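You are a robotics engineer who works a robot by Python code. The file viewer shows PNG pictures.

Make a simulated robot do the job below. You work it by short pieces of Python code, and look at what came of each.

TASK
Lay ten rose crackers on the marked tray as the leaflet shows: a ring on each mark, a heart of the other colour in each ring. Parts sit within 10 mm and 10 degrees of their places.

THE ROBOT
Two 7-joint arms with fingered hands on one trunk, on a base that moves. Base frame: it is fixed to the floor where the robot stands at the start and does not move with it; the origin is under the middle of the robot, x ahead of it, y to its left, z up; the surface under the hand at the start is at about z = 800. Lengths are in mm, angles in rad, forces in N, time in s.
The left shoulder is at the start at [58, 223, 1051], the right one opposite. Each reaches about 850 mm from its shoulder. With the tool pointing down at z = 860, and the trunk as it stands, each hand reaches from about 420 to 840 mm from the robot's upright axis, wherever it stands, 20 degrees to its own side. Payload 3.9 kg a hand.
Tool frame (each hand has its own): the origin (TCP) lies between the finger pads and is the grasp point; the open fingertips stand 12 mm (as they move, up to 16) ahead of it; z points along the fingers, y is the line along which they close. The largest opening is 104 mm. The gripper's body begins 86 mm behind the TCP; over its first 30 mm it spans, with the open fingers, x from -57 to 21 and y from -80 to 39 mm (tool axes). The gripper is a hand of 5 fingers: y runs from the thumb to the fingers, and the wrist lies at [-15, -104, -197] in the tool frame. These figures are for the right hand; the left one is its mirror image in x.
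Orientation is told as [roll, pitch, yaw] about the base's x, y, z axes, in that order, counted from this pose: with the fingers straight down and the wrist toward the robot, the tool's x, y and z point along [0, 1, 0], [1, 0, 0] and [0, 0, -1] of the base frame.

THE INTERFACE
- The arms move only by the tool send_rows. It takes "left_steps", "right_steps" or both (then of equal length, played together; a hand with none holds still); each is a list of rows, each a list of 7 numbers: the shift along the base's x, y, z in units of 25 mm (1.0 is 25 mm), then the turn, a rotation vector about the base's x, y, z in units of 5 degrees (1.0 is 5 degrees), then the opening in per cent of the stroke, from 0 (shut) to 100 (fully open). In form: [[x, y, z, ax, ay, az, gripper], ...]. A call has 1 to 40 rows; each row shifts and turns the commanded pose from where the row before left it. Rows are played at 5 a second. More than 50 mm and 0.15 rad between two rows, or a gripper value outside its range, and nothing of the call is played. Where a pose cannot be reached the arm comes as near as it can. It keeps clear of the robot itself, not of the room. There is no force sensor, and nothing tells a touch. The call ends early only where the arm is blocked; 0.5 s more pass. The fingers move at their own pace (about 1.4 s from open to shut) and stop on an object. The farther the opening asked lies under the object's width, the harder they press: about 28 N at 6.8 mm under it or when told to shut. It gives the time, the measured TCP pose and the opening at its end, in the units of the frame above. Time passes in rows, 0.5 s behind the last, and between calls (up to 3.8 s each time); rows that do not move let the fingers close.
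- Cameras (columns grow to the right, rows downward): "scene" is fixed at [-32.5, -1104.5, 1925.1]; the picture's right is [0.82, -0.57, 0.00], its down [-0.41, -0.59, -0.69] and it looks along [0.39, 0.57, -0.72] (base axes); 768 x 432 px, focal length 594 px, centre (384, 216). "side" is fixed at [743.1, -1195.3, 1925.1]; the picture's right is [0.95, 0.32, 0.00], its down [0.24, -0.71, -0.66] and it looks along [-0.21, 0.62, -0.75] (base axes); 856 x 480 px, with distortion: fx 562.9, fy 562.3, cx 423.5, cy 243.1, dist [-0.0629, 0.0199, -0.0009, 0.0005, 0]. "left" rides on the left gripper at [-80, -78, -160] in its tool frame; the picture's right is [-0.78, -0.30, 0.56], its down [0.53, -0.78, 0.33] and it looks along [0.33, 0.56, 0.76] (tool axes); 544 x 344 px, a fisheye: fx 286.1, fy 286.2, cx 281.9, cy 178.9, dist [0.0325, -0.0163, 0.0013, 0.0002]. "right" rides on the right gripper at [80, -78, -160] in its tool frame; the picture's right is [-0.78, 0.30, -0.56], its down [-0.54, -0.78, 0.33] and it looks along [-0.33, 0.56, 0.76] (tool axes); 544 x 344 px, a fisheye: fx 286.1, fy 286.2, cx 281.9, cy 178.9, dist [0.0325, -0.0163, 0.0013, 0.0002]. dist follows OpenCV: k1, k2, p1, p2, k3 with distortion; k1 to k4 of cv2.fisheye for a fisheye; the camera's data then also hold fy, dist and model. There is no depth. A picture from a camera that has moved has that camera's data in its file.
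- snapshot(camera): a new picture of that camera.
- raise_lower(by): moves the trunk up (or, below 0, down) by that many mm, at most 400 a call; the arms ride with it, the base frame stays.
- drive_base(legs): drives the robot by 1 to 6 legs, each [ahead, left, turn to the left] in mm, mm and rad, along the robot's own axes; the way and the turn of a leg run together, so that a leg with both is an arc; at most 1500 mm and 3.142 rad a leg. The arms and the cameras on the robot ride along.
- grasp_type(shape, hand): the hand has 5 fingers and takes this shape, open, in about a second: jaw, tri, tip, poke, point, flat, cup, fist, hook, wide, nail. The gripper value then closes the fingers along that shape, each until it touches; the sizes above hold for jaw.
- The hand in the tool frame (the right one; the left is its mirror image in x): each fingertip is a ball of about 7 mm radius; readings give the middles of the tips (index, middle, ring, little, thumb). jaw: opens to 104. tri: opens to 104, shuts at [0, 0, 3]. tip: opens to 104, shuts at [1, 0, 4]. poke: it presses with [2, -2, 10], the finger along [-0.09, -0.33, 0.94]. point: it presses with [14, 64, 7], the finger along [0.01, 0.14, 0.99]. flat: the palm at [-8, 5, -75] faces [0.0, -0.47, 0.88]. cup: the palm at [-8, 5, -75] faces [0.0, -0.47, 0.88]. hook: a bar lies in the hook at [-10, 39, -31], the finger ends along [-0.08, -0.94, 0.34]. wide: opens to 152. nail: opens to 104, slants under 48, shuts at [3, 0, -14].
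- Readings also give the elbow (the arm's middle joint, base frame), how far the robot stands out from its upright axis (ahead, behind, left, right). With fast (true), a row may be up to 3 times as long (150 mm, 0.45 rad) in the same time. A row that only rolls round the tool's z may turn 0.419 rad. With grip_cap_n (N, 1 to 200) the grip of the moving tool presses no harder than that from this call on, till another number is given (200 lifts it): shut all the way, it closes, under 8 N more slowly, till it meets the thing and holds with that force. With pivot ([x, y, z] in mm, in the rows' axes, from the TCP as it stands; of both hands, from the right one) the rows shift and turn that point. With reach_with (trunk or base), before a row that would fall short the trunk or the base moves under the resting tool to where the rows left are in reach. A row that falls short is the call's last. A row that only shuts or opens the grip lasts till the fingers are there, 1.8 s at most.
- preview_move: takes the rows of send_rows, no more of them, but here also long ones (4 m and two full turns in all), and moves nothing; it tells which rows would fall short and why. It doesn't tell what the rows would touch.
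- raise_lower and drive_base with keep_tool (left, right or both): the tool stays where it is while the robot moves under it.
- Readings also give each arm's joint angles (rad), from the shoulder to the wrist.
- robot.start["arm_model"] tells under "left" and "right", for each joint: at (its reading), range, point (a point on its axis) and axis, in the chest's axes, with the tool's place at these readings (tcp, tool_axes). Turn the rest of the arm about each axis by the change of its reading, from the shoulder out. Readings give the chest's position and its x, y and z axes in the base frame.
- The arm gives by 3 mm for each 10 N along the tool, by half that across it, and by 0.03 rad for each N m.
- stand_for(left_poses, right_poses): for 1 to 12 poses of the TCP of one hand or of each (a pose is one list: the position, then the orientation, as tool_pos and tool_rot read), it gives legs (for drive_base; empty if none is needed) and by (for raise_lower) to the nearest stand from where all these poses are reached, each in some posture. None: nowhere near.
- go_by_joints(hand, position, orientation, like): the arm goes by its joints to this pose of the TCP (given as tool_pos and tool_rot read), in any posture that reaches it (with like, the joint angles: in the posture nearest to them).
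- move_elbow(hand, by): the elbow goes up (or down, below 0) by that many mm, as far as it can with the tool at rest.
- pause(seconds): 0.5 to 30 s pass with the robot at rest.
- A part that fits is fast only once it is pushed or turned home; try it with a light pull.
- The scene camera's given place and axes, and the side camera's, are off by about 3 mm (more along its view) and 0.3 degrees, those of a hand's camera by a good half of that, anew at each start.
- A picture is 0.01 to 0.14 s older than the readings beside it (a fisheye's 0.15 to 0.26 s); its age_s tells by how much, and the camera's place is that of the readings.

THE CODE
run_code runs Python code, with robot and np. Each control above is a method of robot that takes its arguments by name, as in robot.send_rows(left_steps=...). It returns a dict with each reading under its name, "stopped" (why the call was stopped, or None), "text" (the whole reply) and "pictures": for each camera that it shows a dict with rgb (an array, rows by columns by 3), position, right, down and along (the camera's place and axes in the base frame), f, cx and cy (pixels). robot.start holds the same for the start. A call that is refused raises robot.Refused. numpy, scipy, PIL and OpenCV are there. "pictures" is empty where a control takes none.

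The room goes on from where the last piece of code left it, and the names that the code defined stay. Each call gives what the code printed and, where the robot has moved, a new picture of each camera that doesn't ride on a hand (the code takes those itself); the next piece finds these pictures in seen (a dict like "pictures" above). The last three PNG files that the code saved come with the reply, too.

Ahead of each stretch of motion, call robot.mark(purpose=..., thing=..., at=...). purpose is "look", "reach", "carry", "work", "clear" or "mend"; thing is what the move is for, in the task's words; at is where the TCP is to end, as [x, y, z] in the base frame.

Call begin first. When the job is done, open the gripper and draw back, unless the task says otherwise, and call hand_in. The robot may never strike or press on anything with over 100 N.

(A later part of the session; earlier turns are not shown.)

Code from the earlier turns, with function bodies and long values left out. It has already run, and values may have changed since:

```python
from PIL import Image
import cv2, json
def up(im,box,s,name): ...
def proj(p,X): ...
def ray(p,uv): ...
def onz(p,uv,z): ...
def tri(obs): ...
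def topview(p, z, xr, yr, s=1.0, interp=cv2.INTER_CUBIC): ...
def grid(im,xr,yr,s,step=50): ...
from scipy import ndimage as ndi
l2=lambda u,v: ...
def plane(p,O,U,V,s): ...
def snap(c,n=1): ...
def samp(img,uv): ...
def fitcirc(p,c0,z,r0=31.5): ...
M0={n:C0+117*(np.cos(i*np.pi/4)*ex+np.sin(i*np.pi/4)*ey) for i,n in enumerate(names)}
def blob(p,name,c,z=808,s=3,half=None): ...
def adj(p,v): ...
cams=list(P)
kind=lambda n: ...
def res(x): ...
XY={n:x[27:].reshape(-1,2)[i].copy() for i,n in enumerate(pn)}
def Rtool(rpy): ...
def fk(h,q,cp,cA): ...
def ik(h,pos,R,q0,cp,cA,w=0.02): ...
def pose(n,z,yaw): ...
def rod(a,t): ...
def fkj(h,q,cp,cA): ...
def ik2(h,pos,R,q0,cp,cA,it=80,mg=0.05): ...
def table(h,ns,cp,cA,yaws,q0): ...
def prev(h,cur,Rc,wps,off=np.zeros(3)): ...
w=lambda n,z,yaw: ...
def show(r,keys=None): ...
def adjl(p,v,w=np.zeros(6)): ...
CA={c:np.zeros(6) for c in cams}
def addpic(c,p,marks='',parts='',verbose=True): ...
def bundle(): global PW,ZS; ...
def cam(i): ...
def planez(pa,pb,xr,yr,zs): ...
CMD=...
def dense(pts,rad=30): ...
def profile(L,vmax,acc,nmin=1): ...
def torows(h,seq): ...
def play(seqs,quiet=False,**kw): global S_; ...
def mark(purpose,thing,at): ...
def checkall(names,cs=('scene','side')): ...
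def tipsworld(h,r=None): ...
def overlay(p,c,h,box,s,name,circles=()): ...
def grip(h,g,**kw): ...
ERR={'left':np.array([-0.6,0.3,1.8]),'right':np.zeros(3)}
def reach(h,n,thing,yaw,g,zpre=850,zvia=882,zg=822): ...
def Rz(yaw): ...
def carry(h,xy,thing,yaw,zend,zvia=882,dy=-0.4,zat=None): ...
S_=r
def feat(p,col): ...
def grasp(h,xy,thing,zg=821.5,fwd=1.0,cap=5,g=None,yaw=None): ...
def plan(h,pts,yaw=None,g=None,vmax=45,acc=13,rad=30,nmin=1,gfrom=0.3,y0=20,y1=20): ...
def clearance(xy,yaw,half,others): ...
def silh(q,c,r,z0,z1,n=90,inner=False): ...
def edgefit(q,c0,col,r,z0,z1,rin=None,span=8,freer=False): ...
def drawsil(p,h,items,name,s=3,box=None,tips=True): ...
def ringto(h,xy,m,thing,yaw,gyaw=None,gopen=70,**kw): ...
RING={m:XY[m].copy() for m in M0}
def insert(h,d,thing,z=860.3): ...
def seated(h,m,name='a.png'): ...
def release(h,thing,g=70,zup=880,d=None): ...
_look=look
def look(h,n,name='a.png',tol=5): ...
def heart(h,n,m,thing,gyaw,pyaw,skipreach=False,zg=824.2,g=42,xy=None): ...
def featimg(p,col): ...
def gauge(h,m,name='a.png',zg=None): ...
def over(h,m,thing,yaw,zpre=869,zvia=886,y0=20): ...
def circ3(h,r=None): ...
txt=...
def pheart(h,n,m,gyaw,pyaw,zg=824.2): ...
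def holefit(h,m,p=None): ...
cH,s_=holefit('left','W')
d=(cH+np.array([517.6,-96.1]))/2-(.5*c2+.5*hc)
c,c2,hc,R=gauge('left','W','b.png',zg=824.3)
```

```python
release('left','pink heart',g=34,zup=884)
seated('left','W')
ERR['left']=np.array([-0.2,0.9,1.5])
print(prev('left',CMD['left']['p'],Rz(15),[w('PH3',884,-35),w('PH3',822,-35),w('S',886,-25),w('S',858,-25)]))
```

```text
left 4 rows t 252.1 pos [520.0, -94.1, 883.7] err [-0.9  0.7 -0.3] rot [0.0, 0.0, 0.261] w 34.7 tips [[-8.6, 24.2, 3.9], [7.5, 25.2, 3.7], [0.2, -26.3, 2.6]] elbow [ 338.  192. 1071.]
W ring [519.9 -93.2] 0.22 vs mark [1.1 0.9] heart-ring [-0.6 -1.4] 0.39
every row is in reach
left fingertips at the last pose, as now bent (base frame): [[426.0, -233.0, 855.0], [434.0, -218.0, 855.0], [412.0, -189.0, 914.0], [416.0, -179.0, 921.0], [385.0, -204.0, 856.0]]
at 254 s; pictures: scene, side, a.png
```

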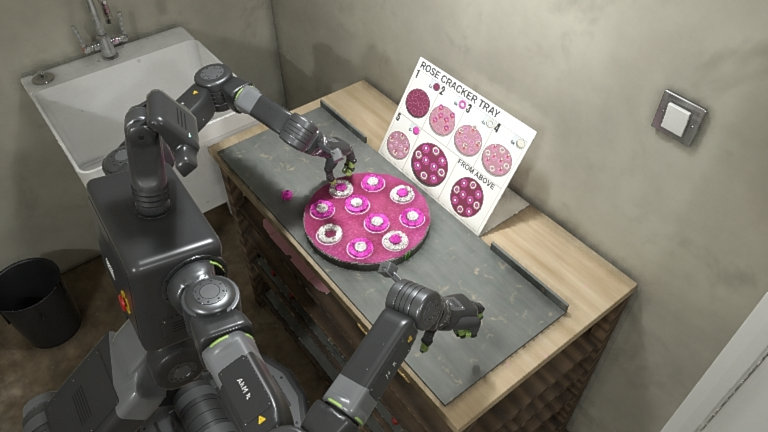

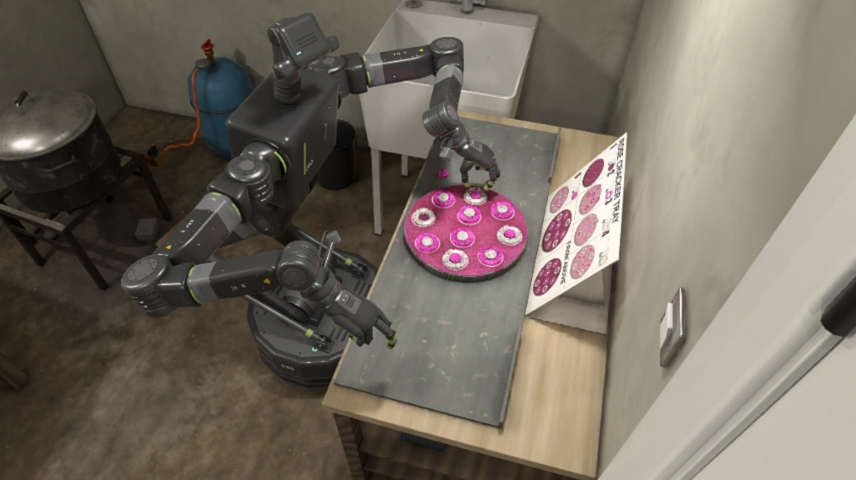

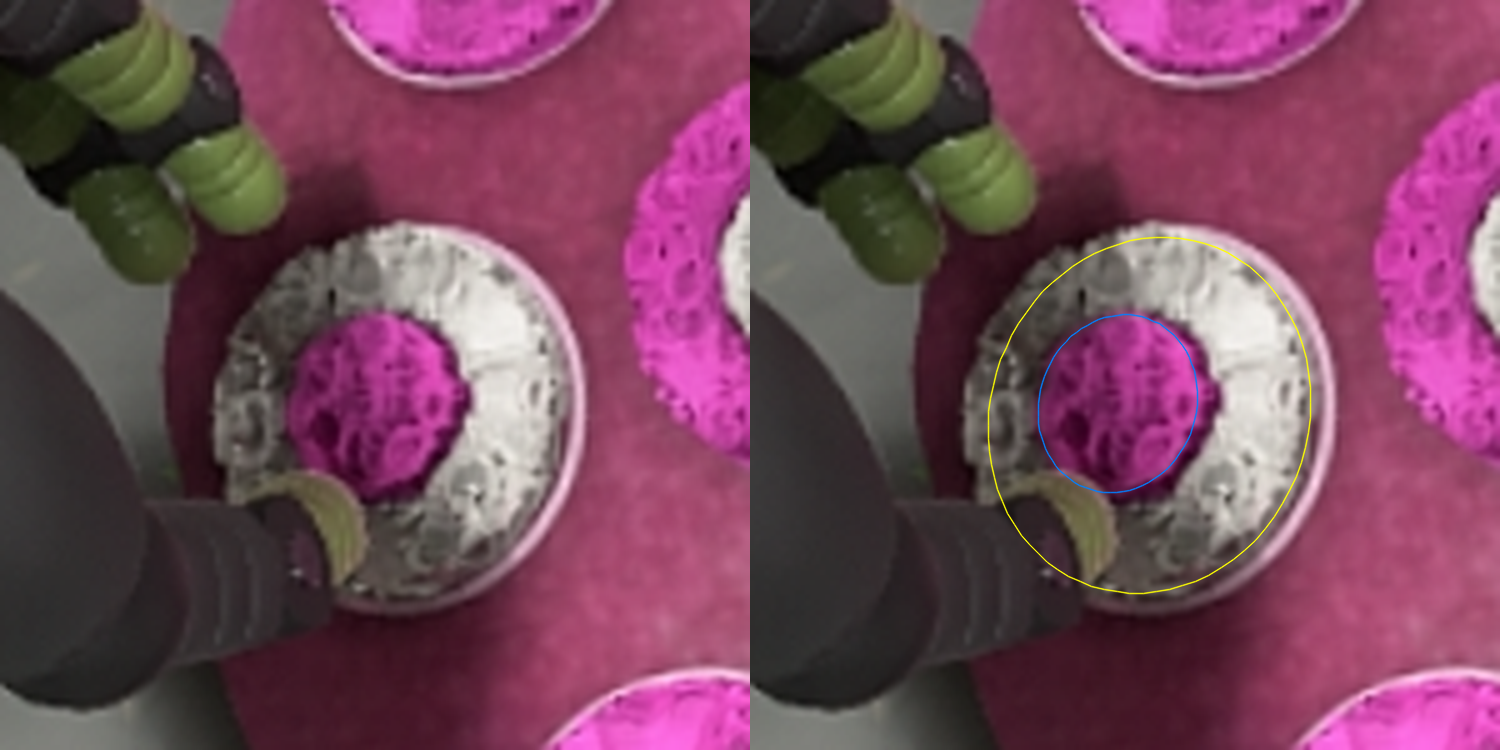

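```python
h='left'; thing='pink heart'
reach(h,'PH3',thing,-35,42,zpre=852,zg=824.2,zvia=886)
xy=_look(h,'PH3','c.png')
cc,R=grasp(h,xy,thing,zg=824.2,fwd=0.5,cap=4); assert 17.5<R<22
z0=(S_[h+'_tool_pos'][2]+824.2)/2
RING['S']=XY['S']+[0,-1.2]
over(h,'S',thing,-25)
c,c2,hc,R=gauge(h,'S','b.png',zg=z0); cH,s_=holefit(h,'S'); print(cH,s_,cH-(c2+hc)/2)
```

```text
left 11 rows t 257.1 pos [399.7, -8.0, 852.6] err [-0.8  1.   2.1] rot [0.003, -0.001, -0.606] w 42.0 tips [[-8.9, 28.9, 3.8], [8.4, 29.2, 4.2], [-0.1, -30.0, 2.5]] elbow [ 176.  328. 1042.]
PH3 seen [401.9  -9.8] r 14.0 score 0.34 vs prior [ 1.6 -1.7] arm err [-0.6  0.1]
left 6 rows t 259.9 pos [401.6, -8.7, 825.0] err [-0.9  2.   2.3] rot [0.003, 0.001, -0.614] w 21.3 tips [[-8.2, 17.7, 4.4], [9.4, 17.2, 4.2], [0.0, -18.4, 3.3]] elbow [ 180.  328. 1040.]
grip circle [-0.1  0.6] 19.0
left 11 rows t 263.5 pos [408.5, -217.6, 867.9] err [0.  0.3 0.4] rot [-0.001, -0.002, -0.437] w 20.5 tips [[-8.2, 17.7, 4.4], [9.4, 17.2, 4.2], [0.0, -18.4, 3.3]] elbow [ 359.  145. 1064.]
S ring [ 412.6 -218. ] 0.16 vs prior [ 3.8 -0.7] heart [ 408.7 -217. ] 0.19 by tips [ 409.  -217.9] R 19.0 ring-heart [ 4.  -1.1] [ 3.6 -0.1]
[ 411.8137888 -219.8153668] 0.730902900501356 [ 2.96284677 -2.383091  ]
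at 265 s; pictures: scene, side, c.png, b.png
```

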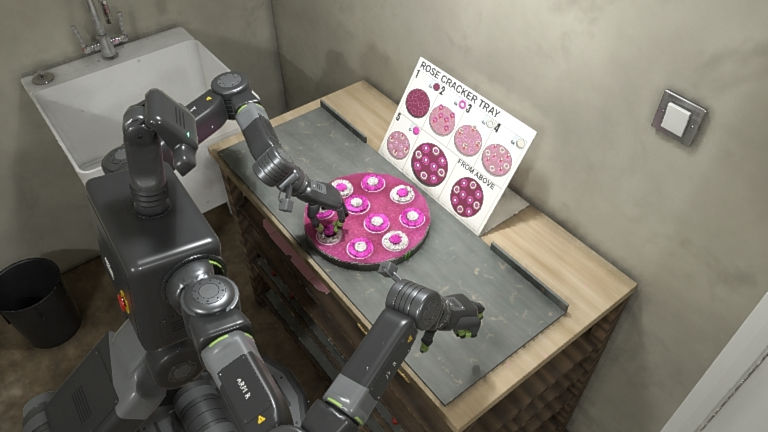

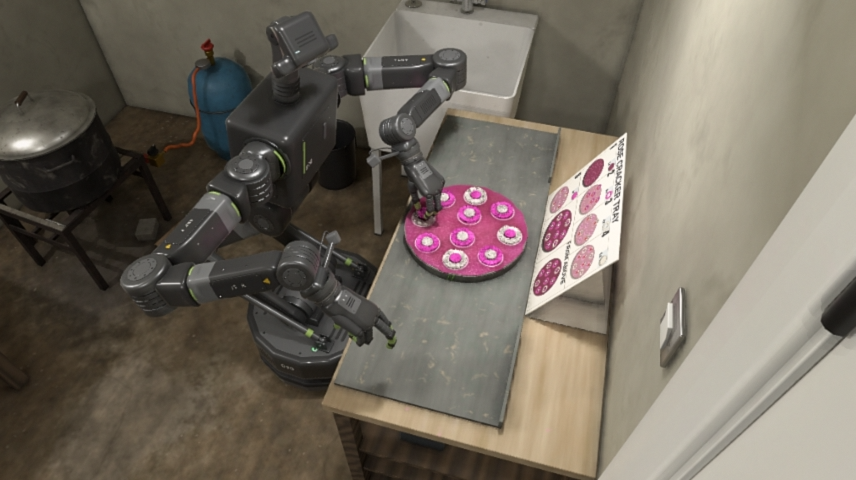

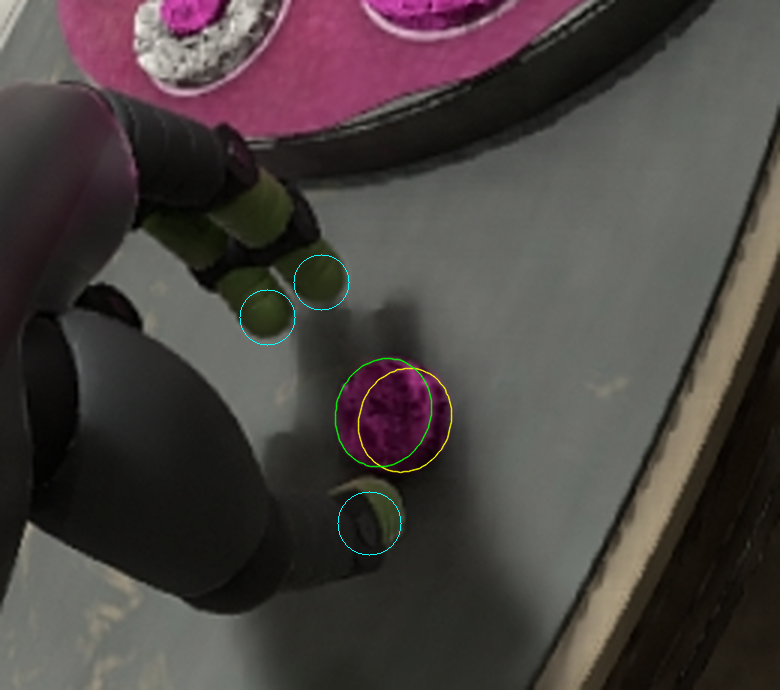

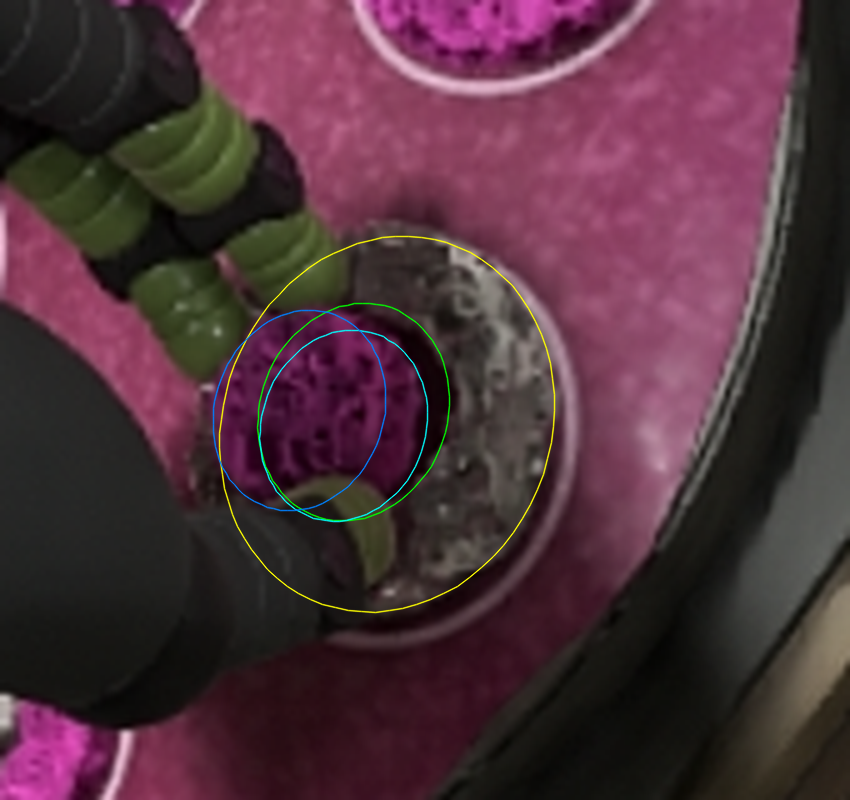

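```python
insert('left',np.array([3.0,-1.2]),'pink heart',z=860.0)
c,c2,hc,R=gauge('left','S','b.png',zg=z0); cH,s_=holefit(h,'S'); print(cH,s_,cH-(c2+hc)/2)
```

```text
left 3 rows t 265.7 pos [411.8, -218.3, 858.6] err [0.3 0.8 0.1] rot [-0.003, -0.002, -0.437] w 20.5 tips [[-8.2, 17.7, 4.4], [9.4, 17.2, 4.2], [0.0, -18.4, 3.3]] elbow [ 363.  142. 1060.]
S ring [ 411.9 -218.5] 0.17 vs prior [ 3.  -1.2] heart [ 411.  -217.4] 0.16 by tips [ 412.3 -218.6] R 19.0 ring-heart [ 0.8 -1.1] [-0.5  0.1]
[ 411.8137888 -218.8153668] 0.6276247525191396 [ 0.14300986 -0.80891143]
at 267 s; pictures: scene, side, b.png
```

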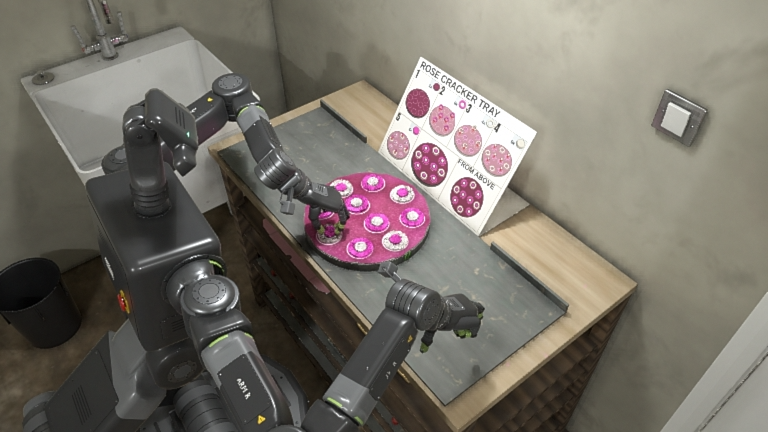

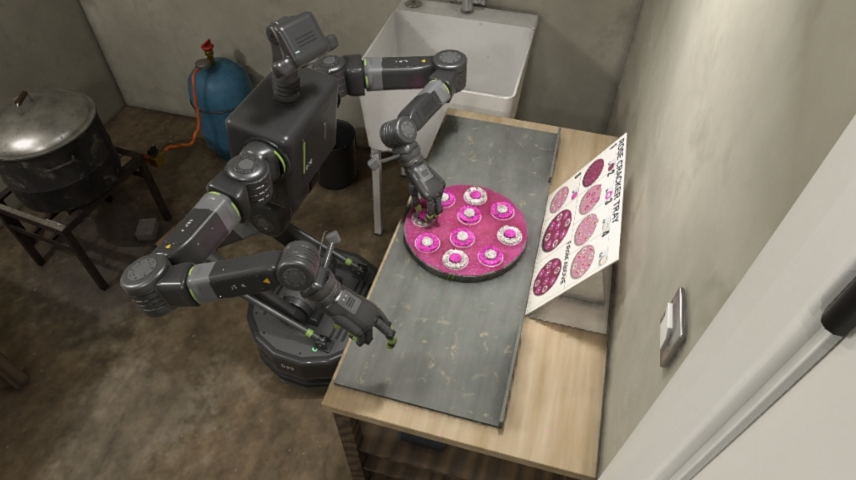

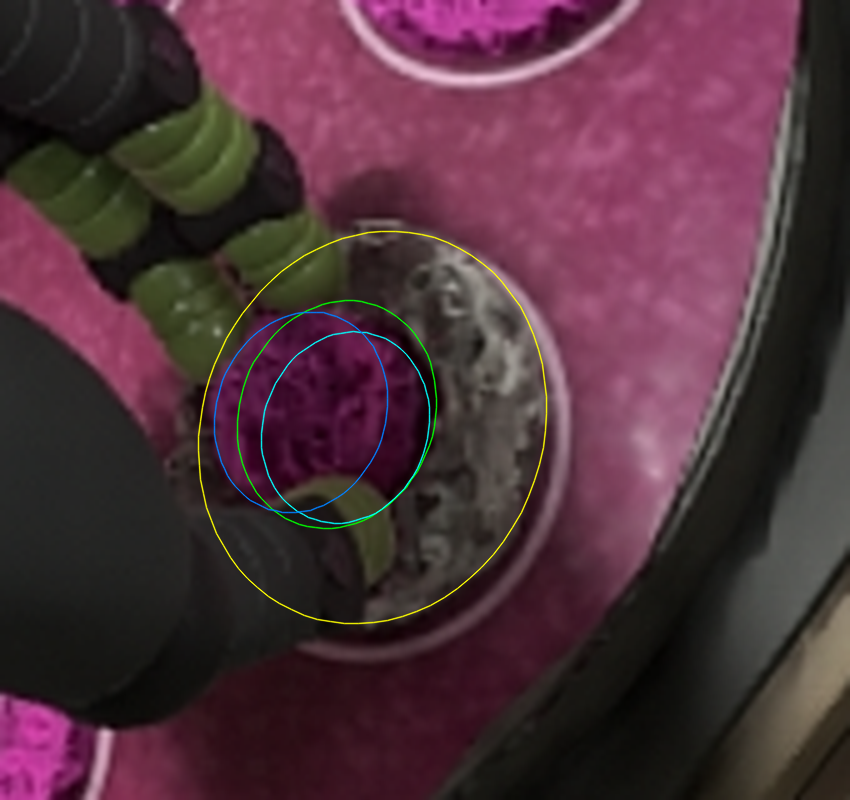

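```python
release('left','pink heart',g=34,zup=884)
seated('left','S')
t=np.array([500,-10,1010.]); mark('clear','pink heart',t)
play({'left':plan('left',[t],yaw=-5,g=100,gfrom=0.15)})
FIN={c:snap(c,4) for c in cams}
xr=(350,700); yr=(-385,-35); ims=[]
for c in cams:
    im=topview(adjl(FIN[c],CA[c]),851.5,xr,yr,2.0)
    for n in M0: cv2.circle(im,(int((yr[1]-XY[n][1])*2.0),int((xr[1]-XY[n][0])*2.0)),3,(0,255,0),-1,cv2.LINE_AA)
    ims.append(im)
Image.fromarray(np.vstack([np.hstack(ims[:2]),np.hstack(ims[2:])])).save('c.png')
up(FIN['left']['rgb'],(0,0,544,344),3,'b.png')
```

```text
left 4 rows t 269.3 pos [412.0, -218.2, 884.9] err [0.5 0.9 0.9] rot [-0.001, -0.002, -0.437] w 33.4 tips [[-9.0, 23.5, 4.2], [8.7, 24.8, 5.3], [-0.1, -26.0, 3.4]] elbow [ 363.  142. 1074.]
S ring [ 411.  -218.6] 0.24 vs mark [ 2.2 -2.5] heart-ring [-1.1 -0.2] 0.39
left 9 rows t 272.0 pos [499.2, -7.3, 1010.6] err [-0.8  2.7  0.6] rot [-0.002, 0.0, -0.092] w 96.7 tips [[-8.8, 57.9, 2.6], [9.2, 59.3, 3.7], [0.1, -58.6, 1.4]] elbow [ 260.  273. 1109.]
at 274 s; pictures: scene, side, a.png, c.png, b.png
```

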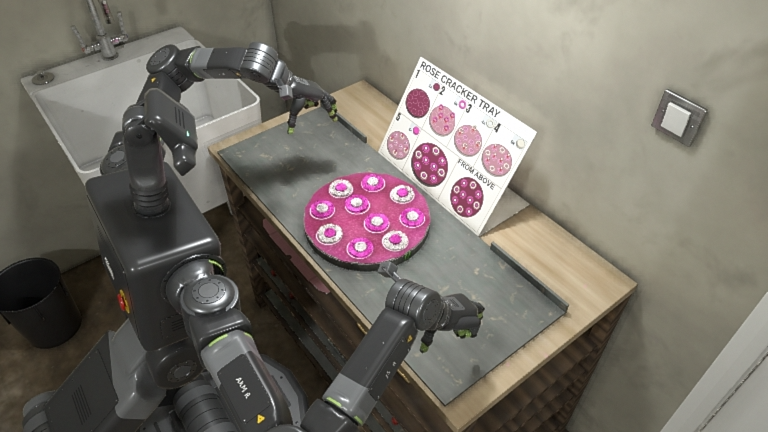

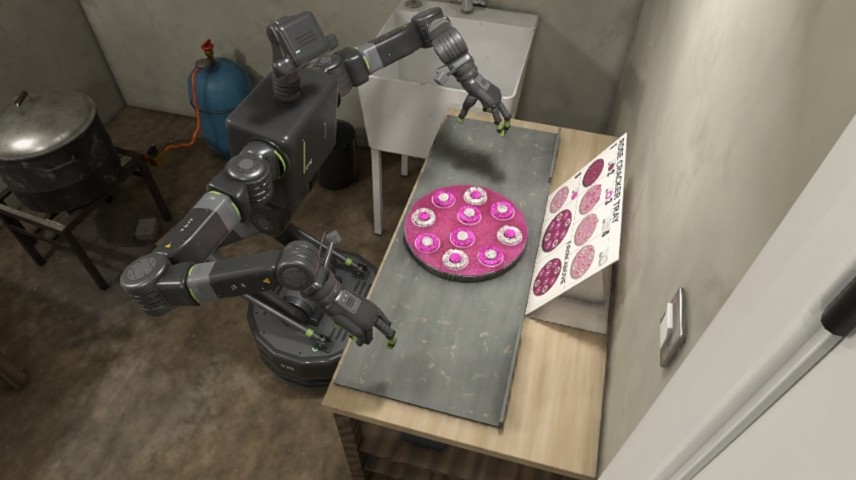

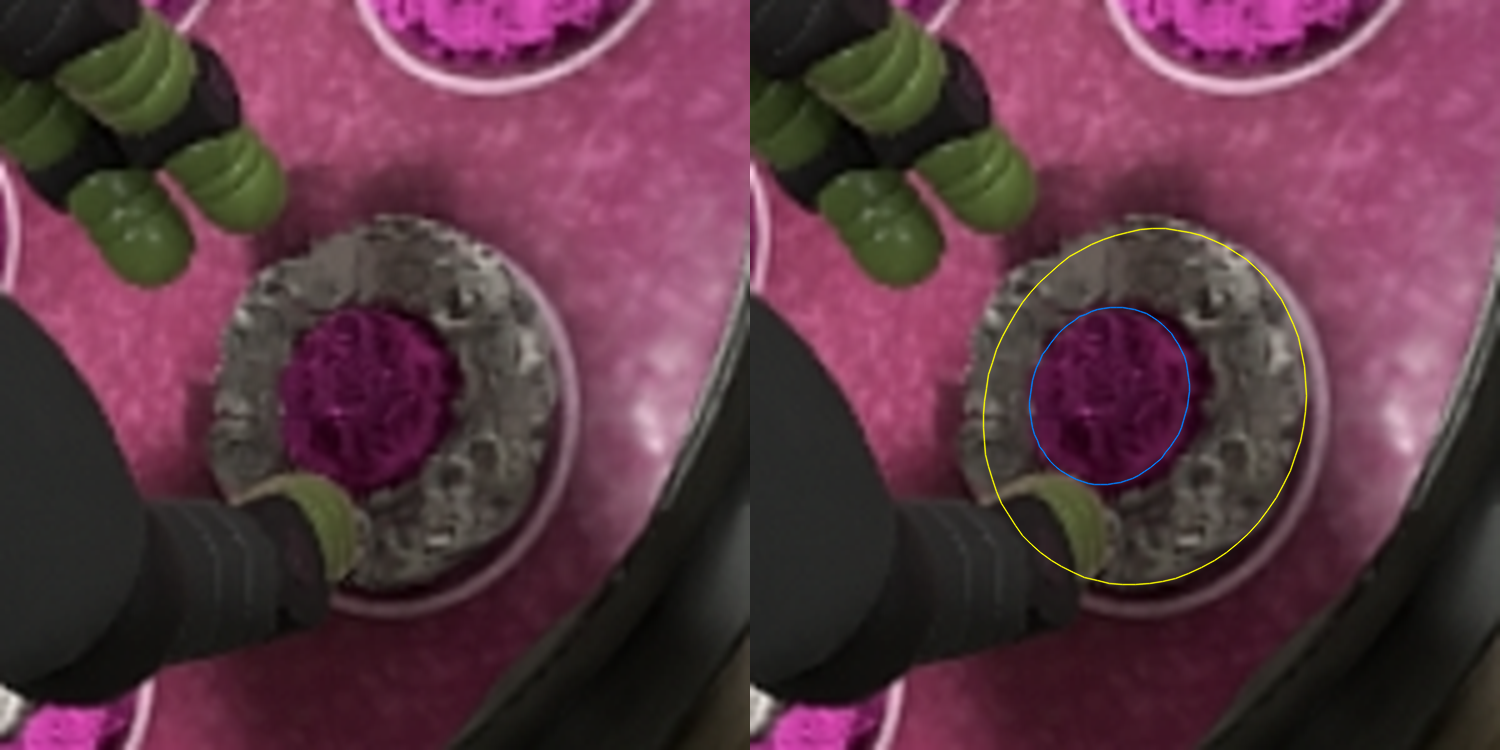

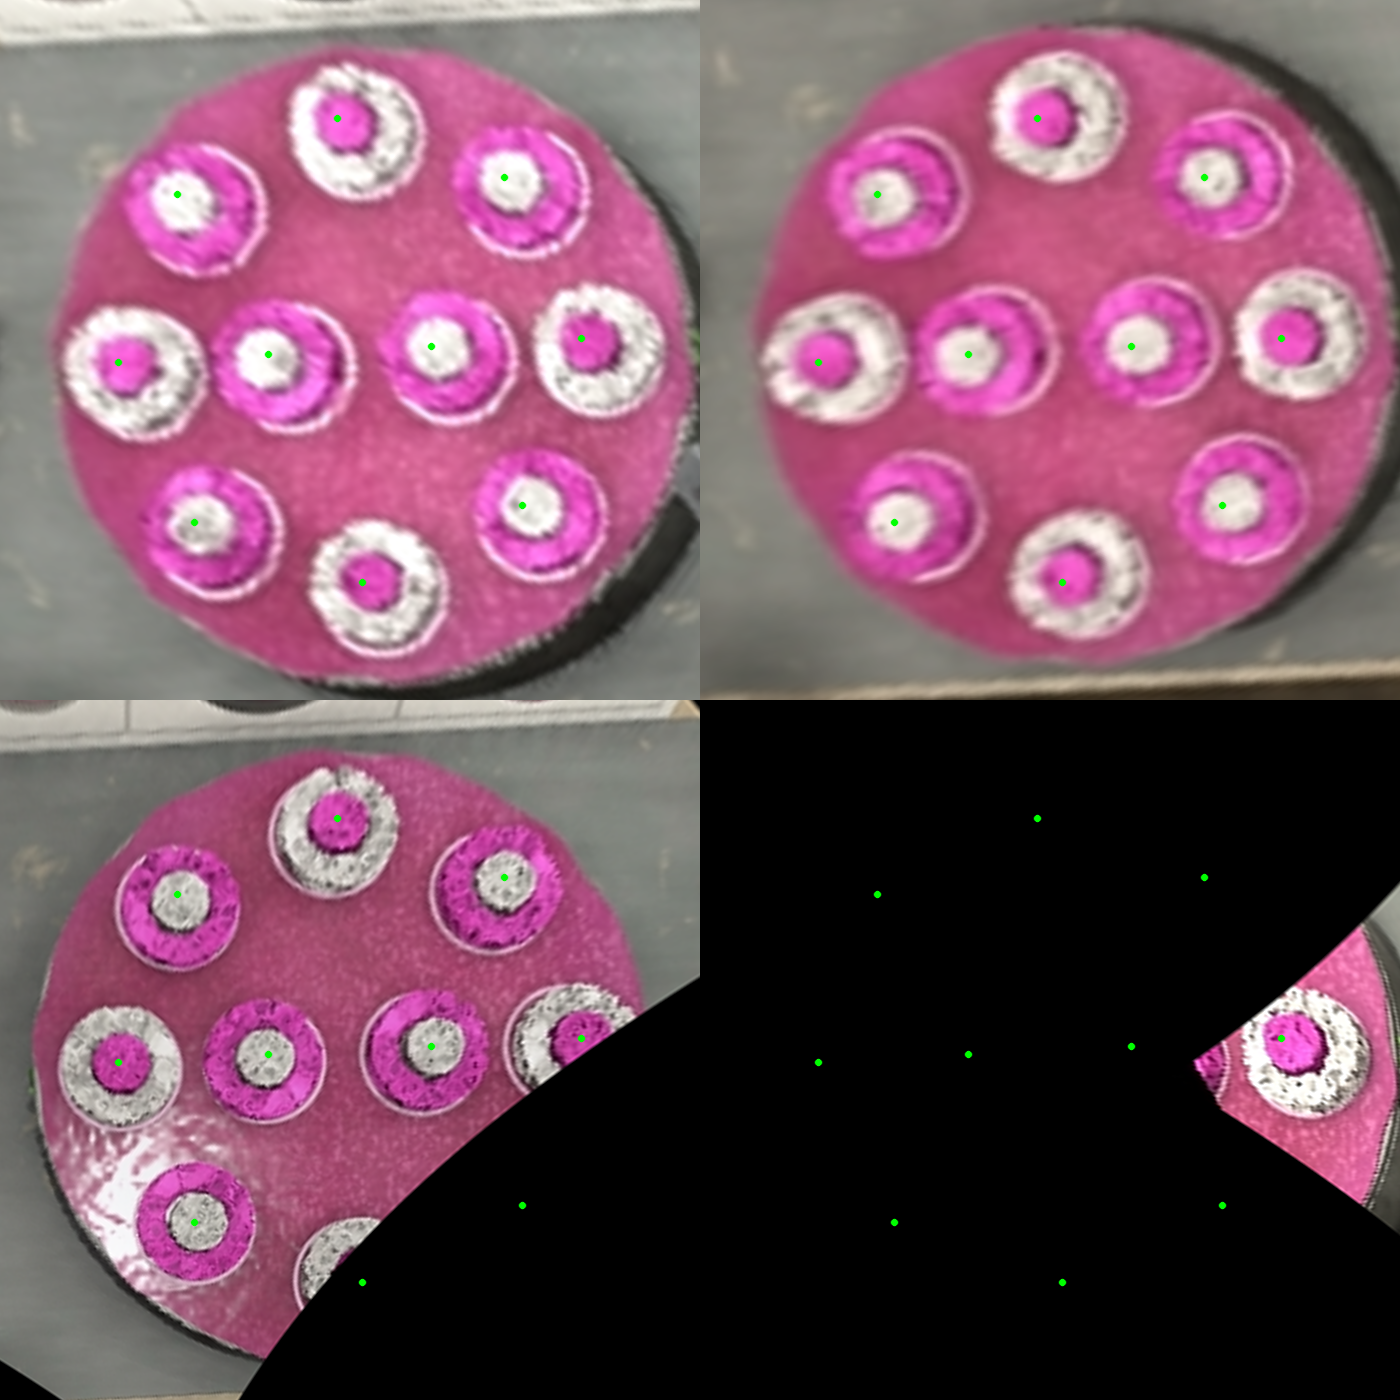

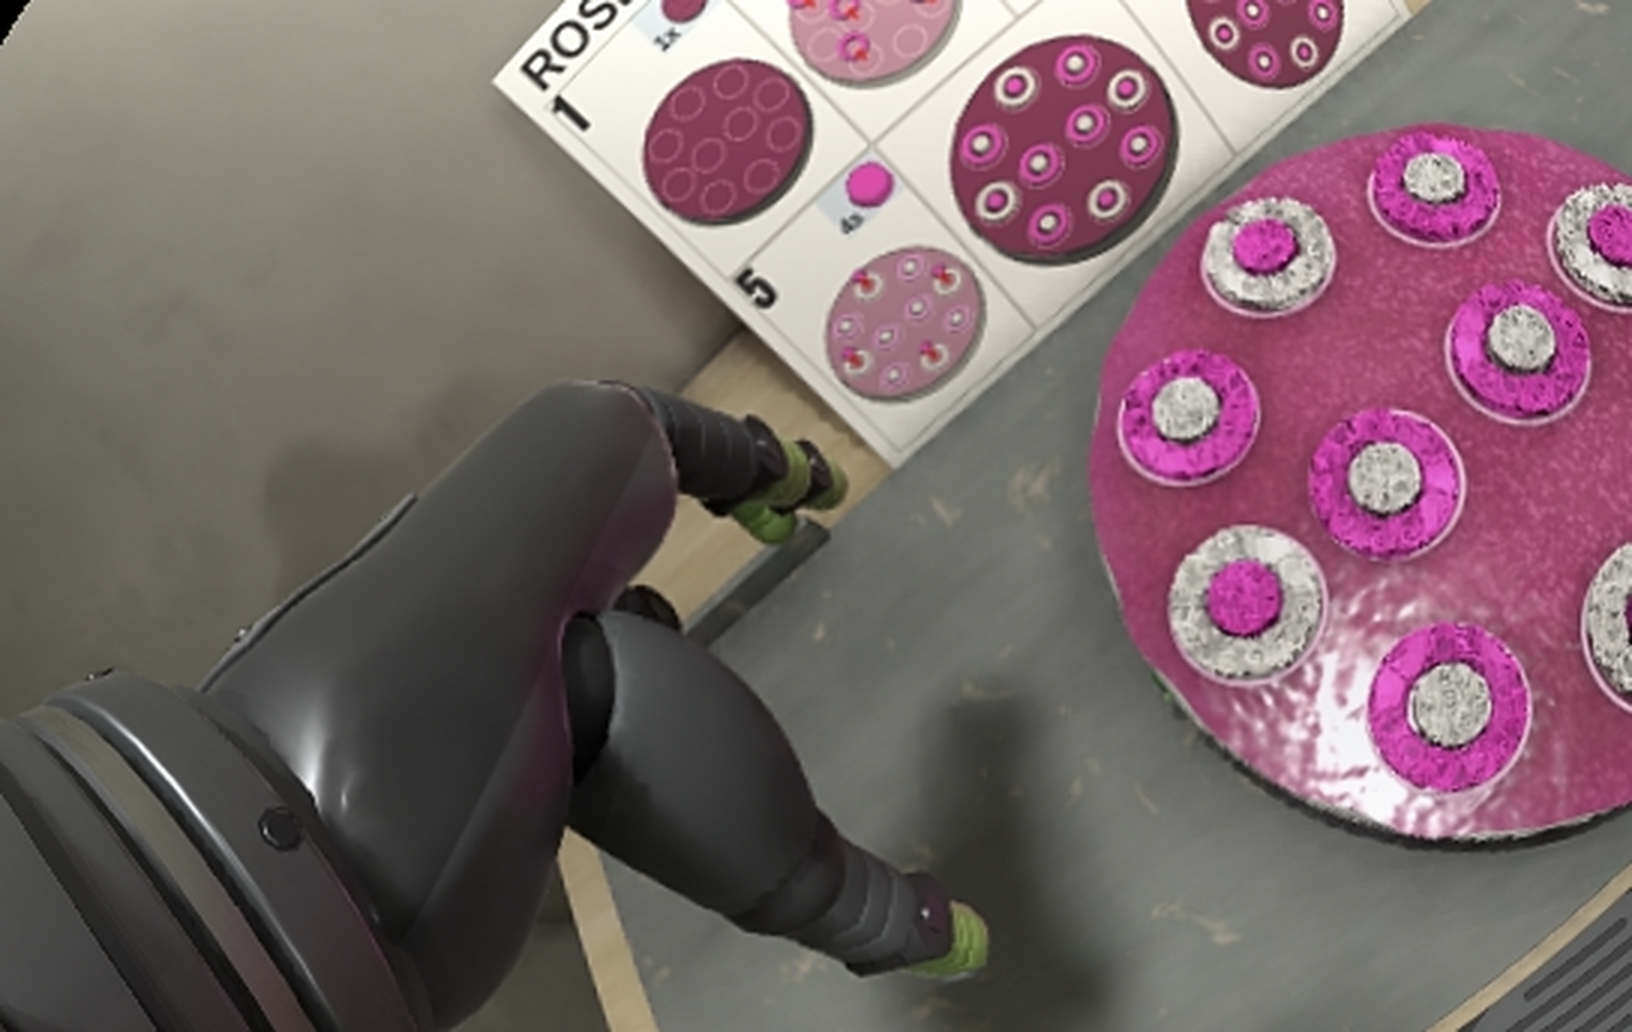

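```python
for m in M0:
    col='w' if m in('N','S','E','W') else 'p'; ob=[]; rs=[]
    for c in (['scene','side']+(['left'] if m not in('S','SE','E') else [])):
        q=adjl(FIN[c],CA[c])
        cr,_,_=edgefit(q,XY[m],col,29.4,840,848,span=6); ch,_,_=edgefit(q,XY[m],'w' if col=='p' else 'p',14,848,852,span=6)
        ob.append((q,proj(q,[*ch,850]))); rs.append(cr-XY[m])
    X,_=tri(ob); print(m,'ring off',np.round(np.linalg.norm(np.mean(rs,0)),1),'heart off',np.round(np.linalg.norm(X[:2]-XY[m]),1),'heart z',round(X[2],1))
```

```text
N ring off 3.3 heart off 1.2 heart z 848.1
NW ring off 1.1 heart off 2.4 heart z 849.7
W ring off 2.1 heart off 1.2 heart z 848.3
SW ring off 1.2 heart off 1.1 heart z 849.3
S ring off 2.8 heart off 2.7 heart z 847.7
SE ring off 1.4 heart off 2.7 heart z 848.6
E ring off 3.1 heart off 1.4 heart z 847.1
NE ring off 0.4 heart off 1.3 heart z 849.4
IW ring off 2.6 heart off 1.9 heart z 850.1
IE ring off 0.5 heart off 1.9 heart z 849.6
at 274 s; pictures: none, as the robot has not moved
```

Request:
hand_in()

```text
Handed in.
```

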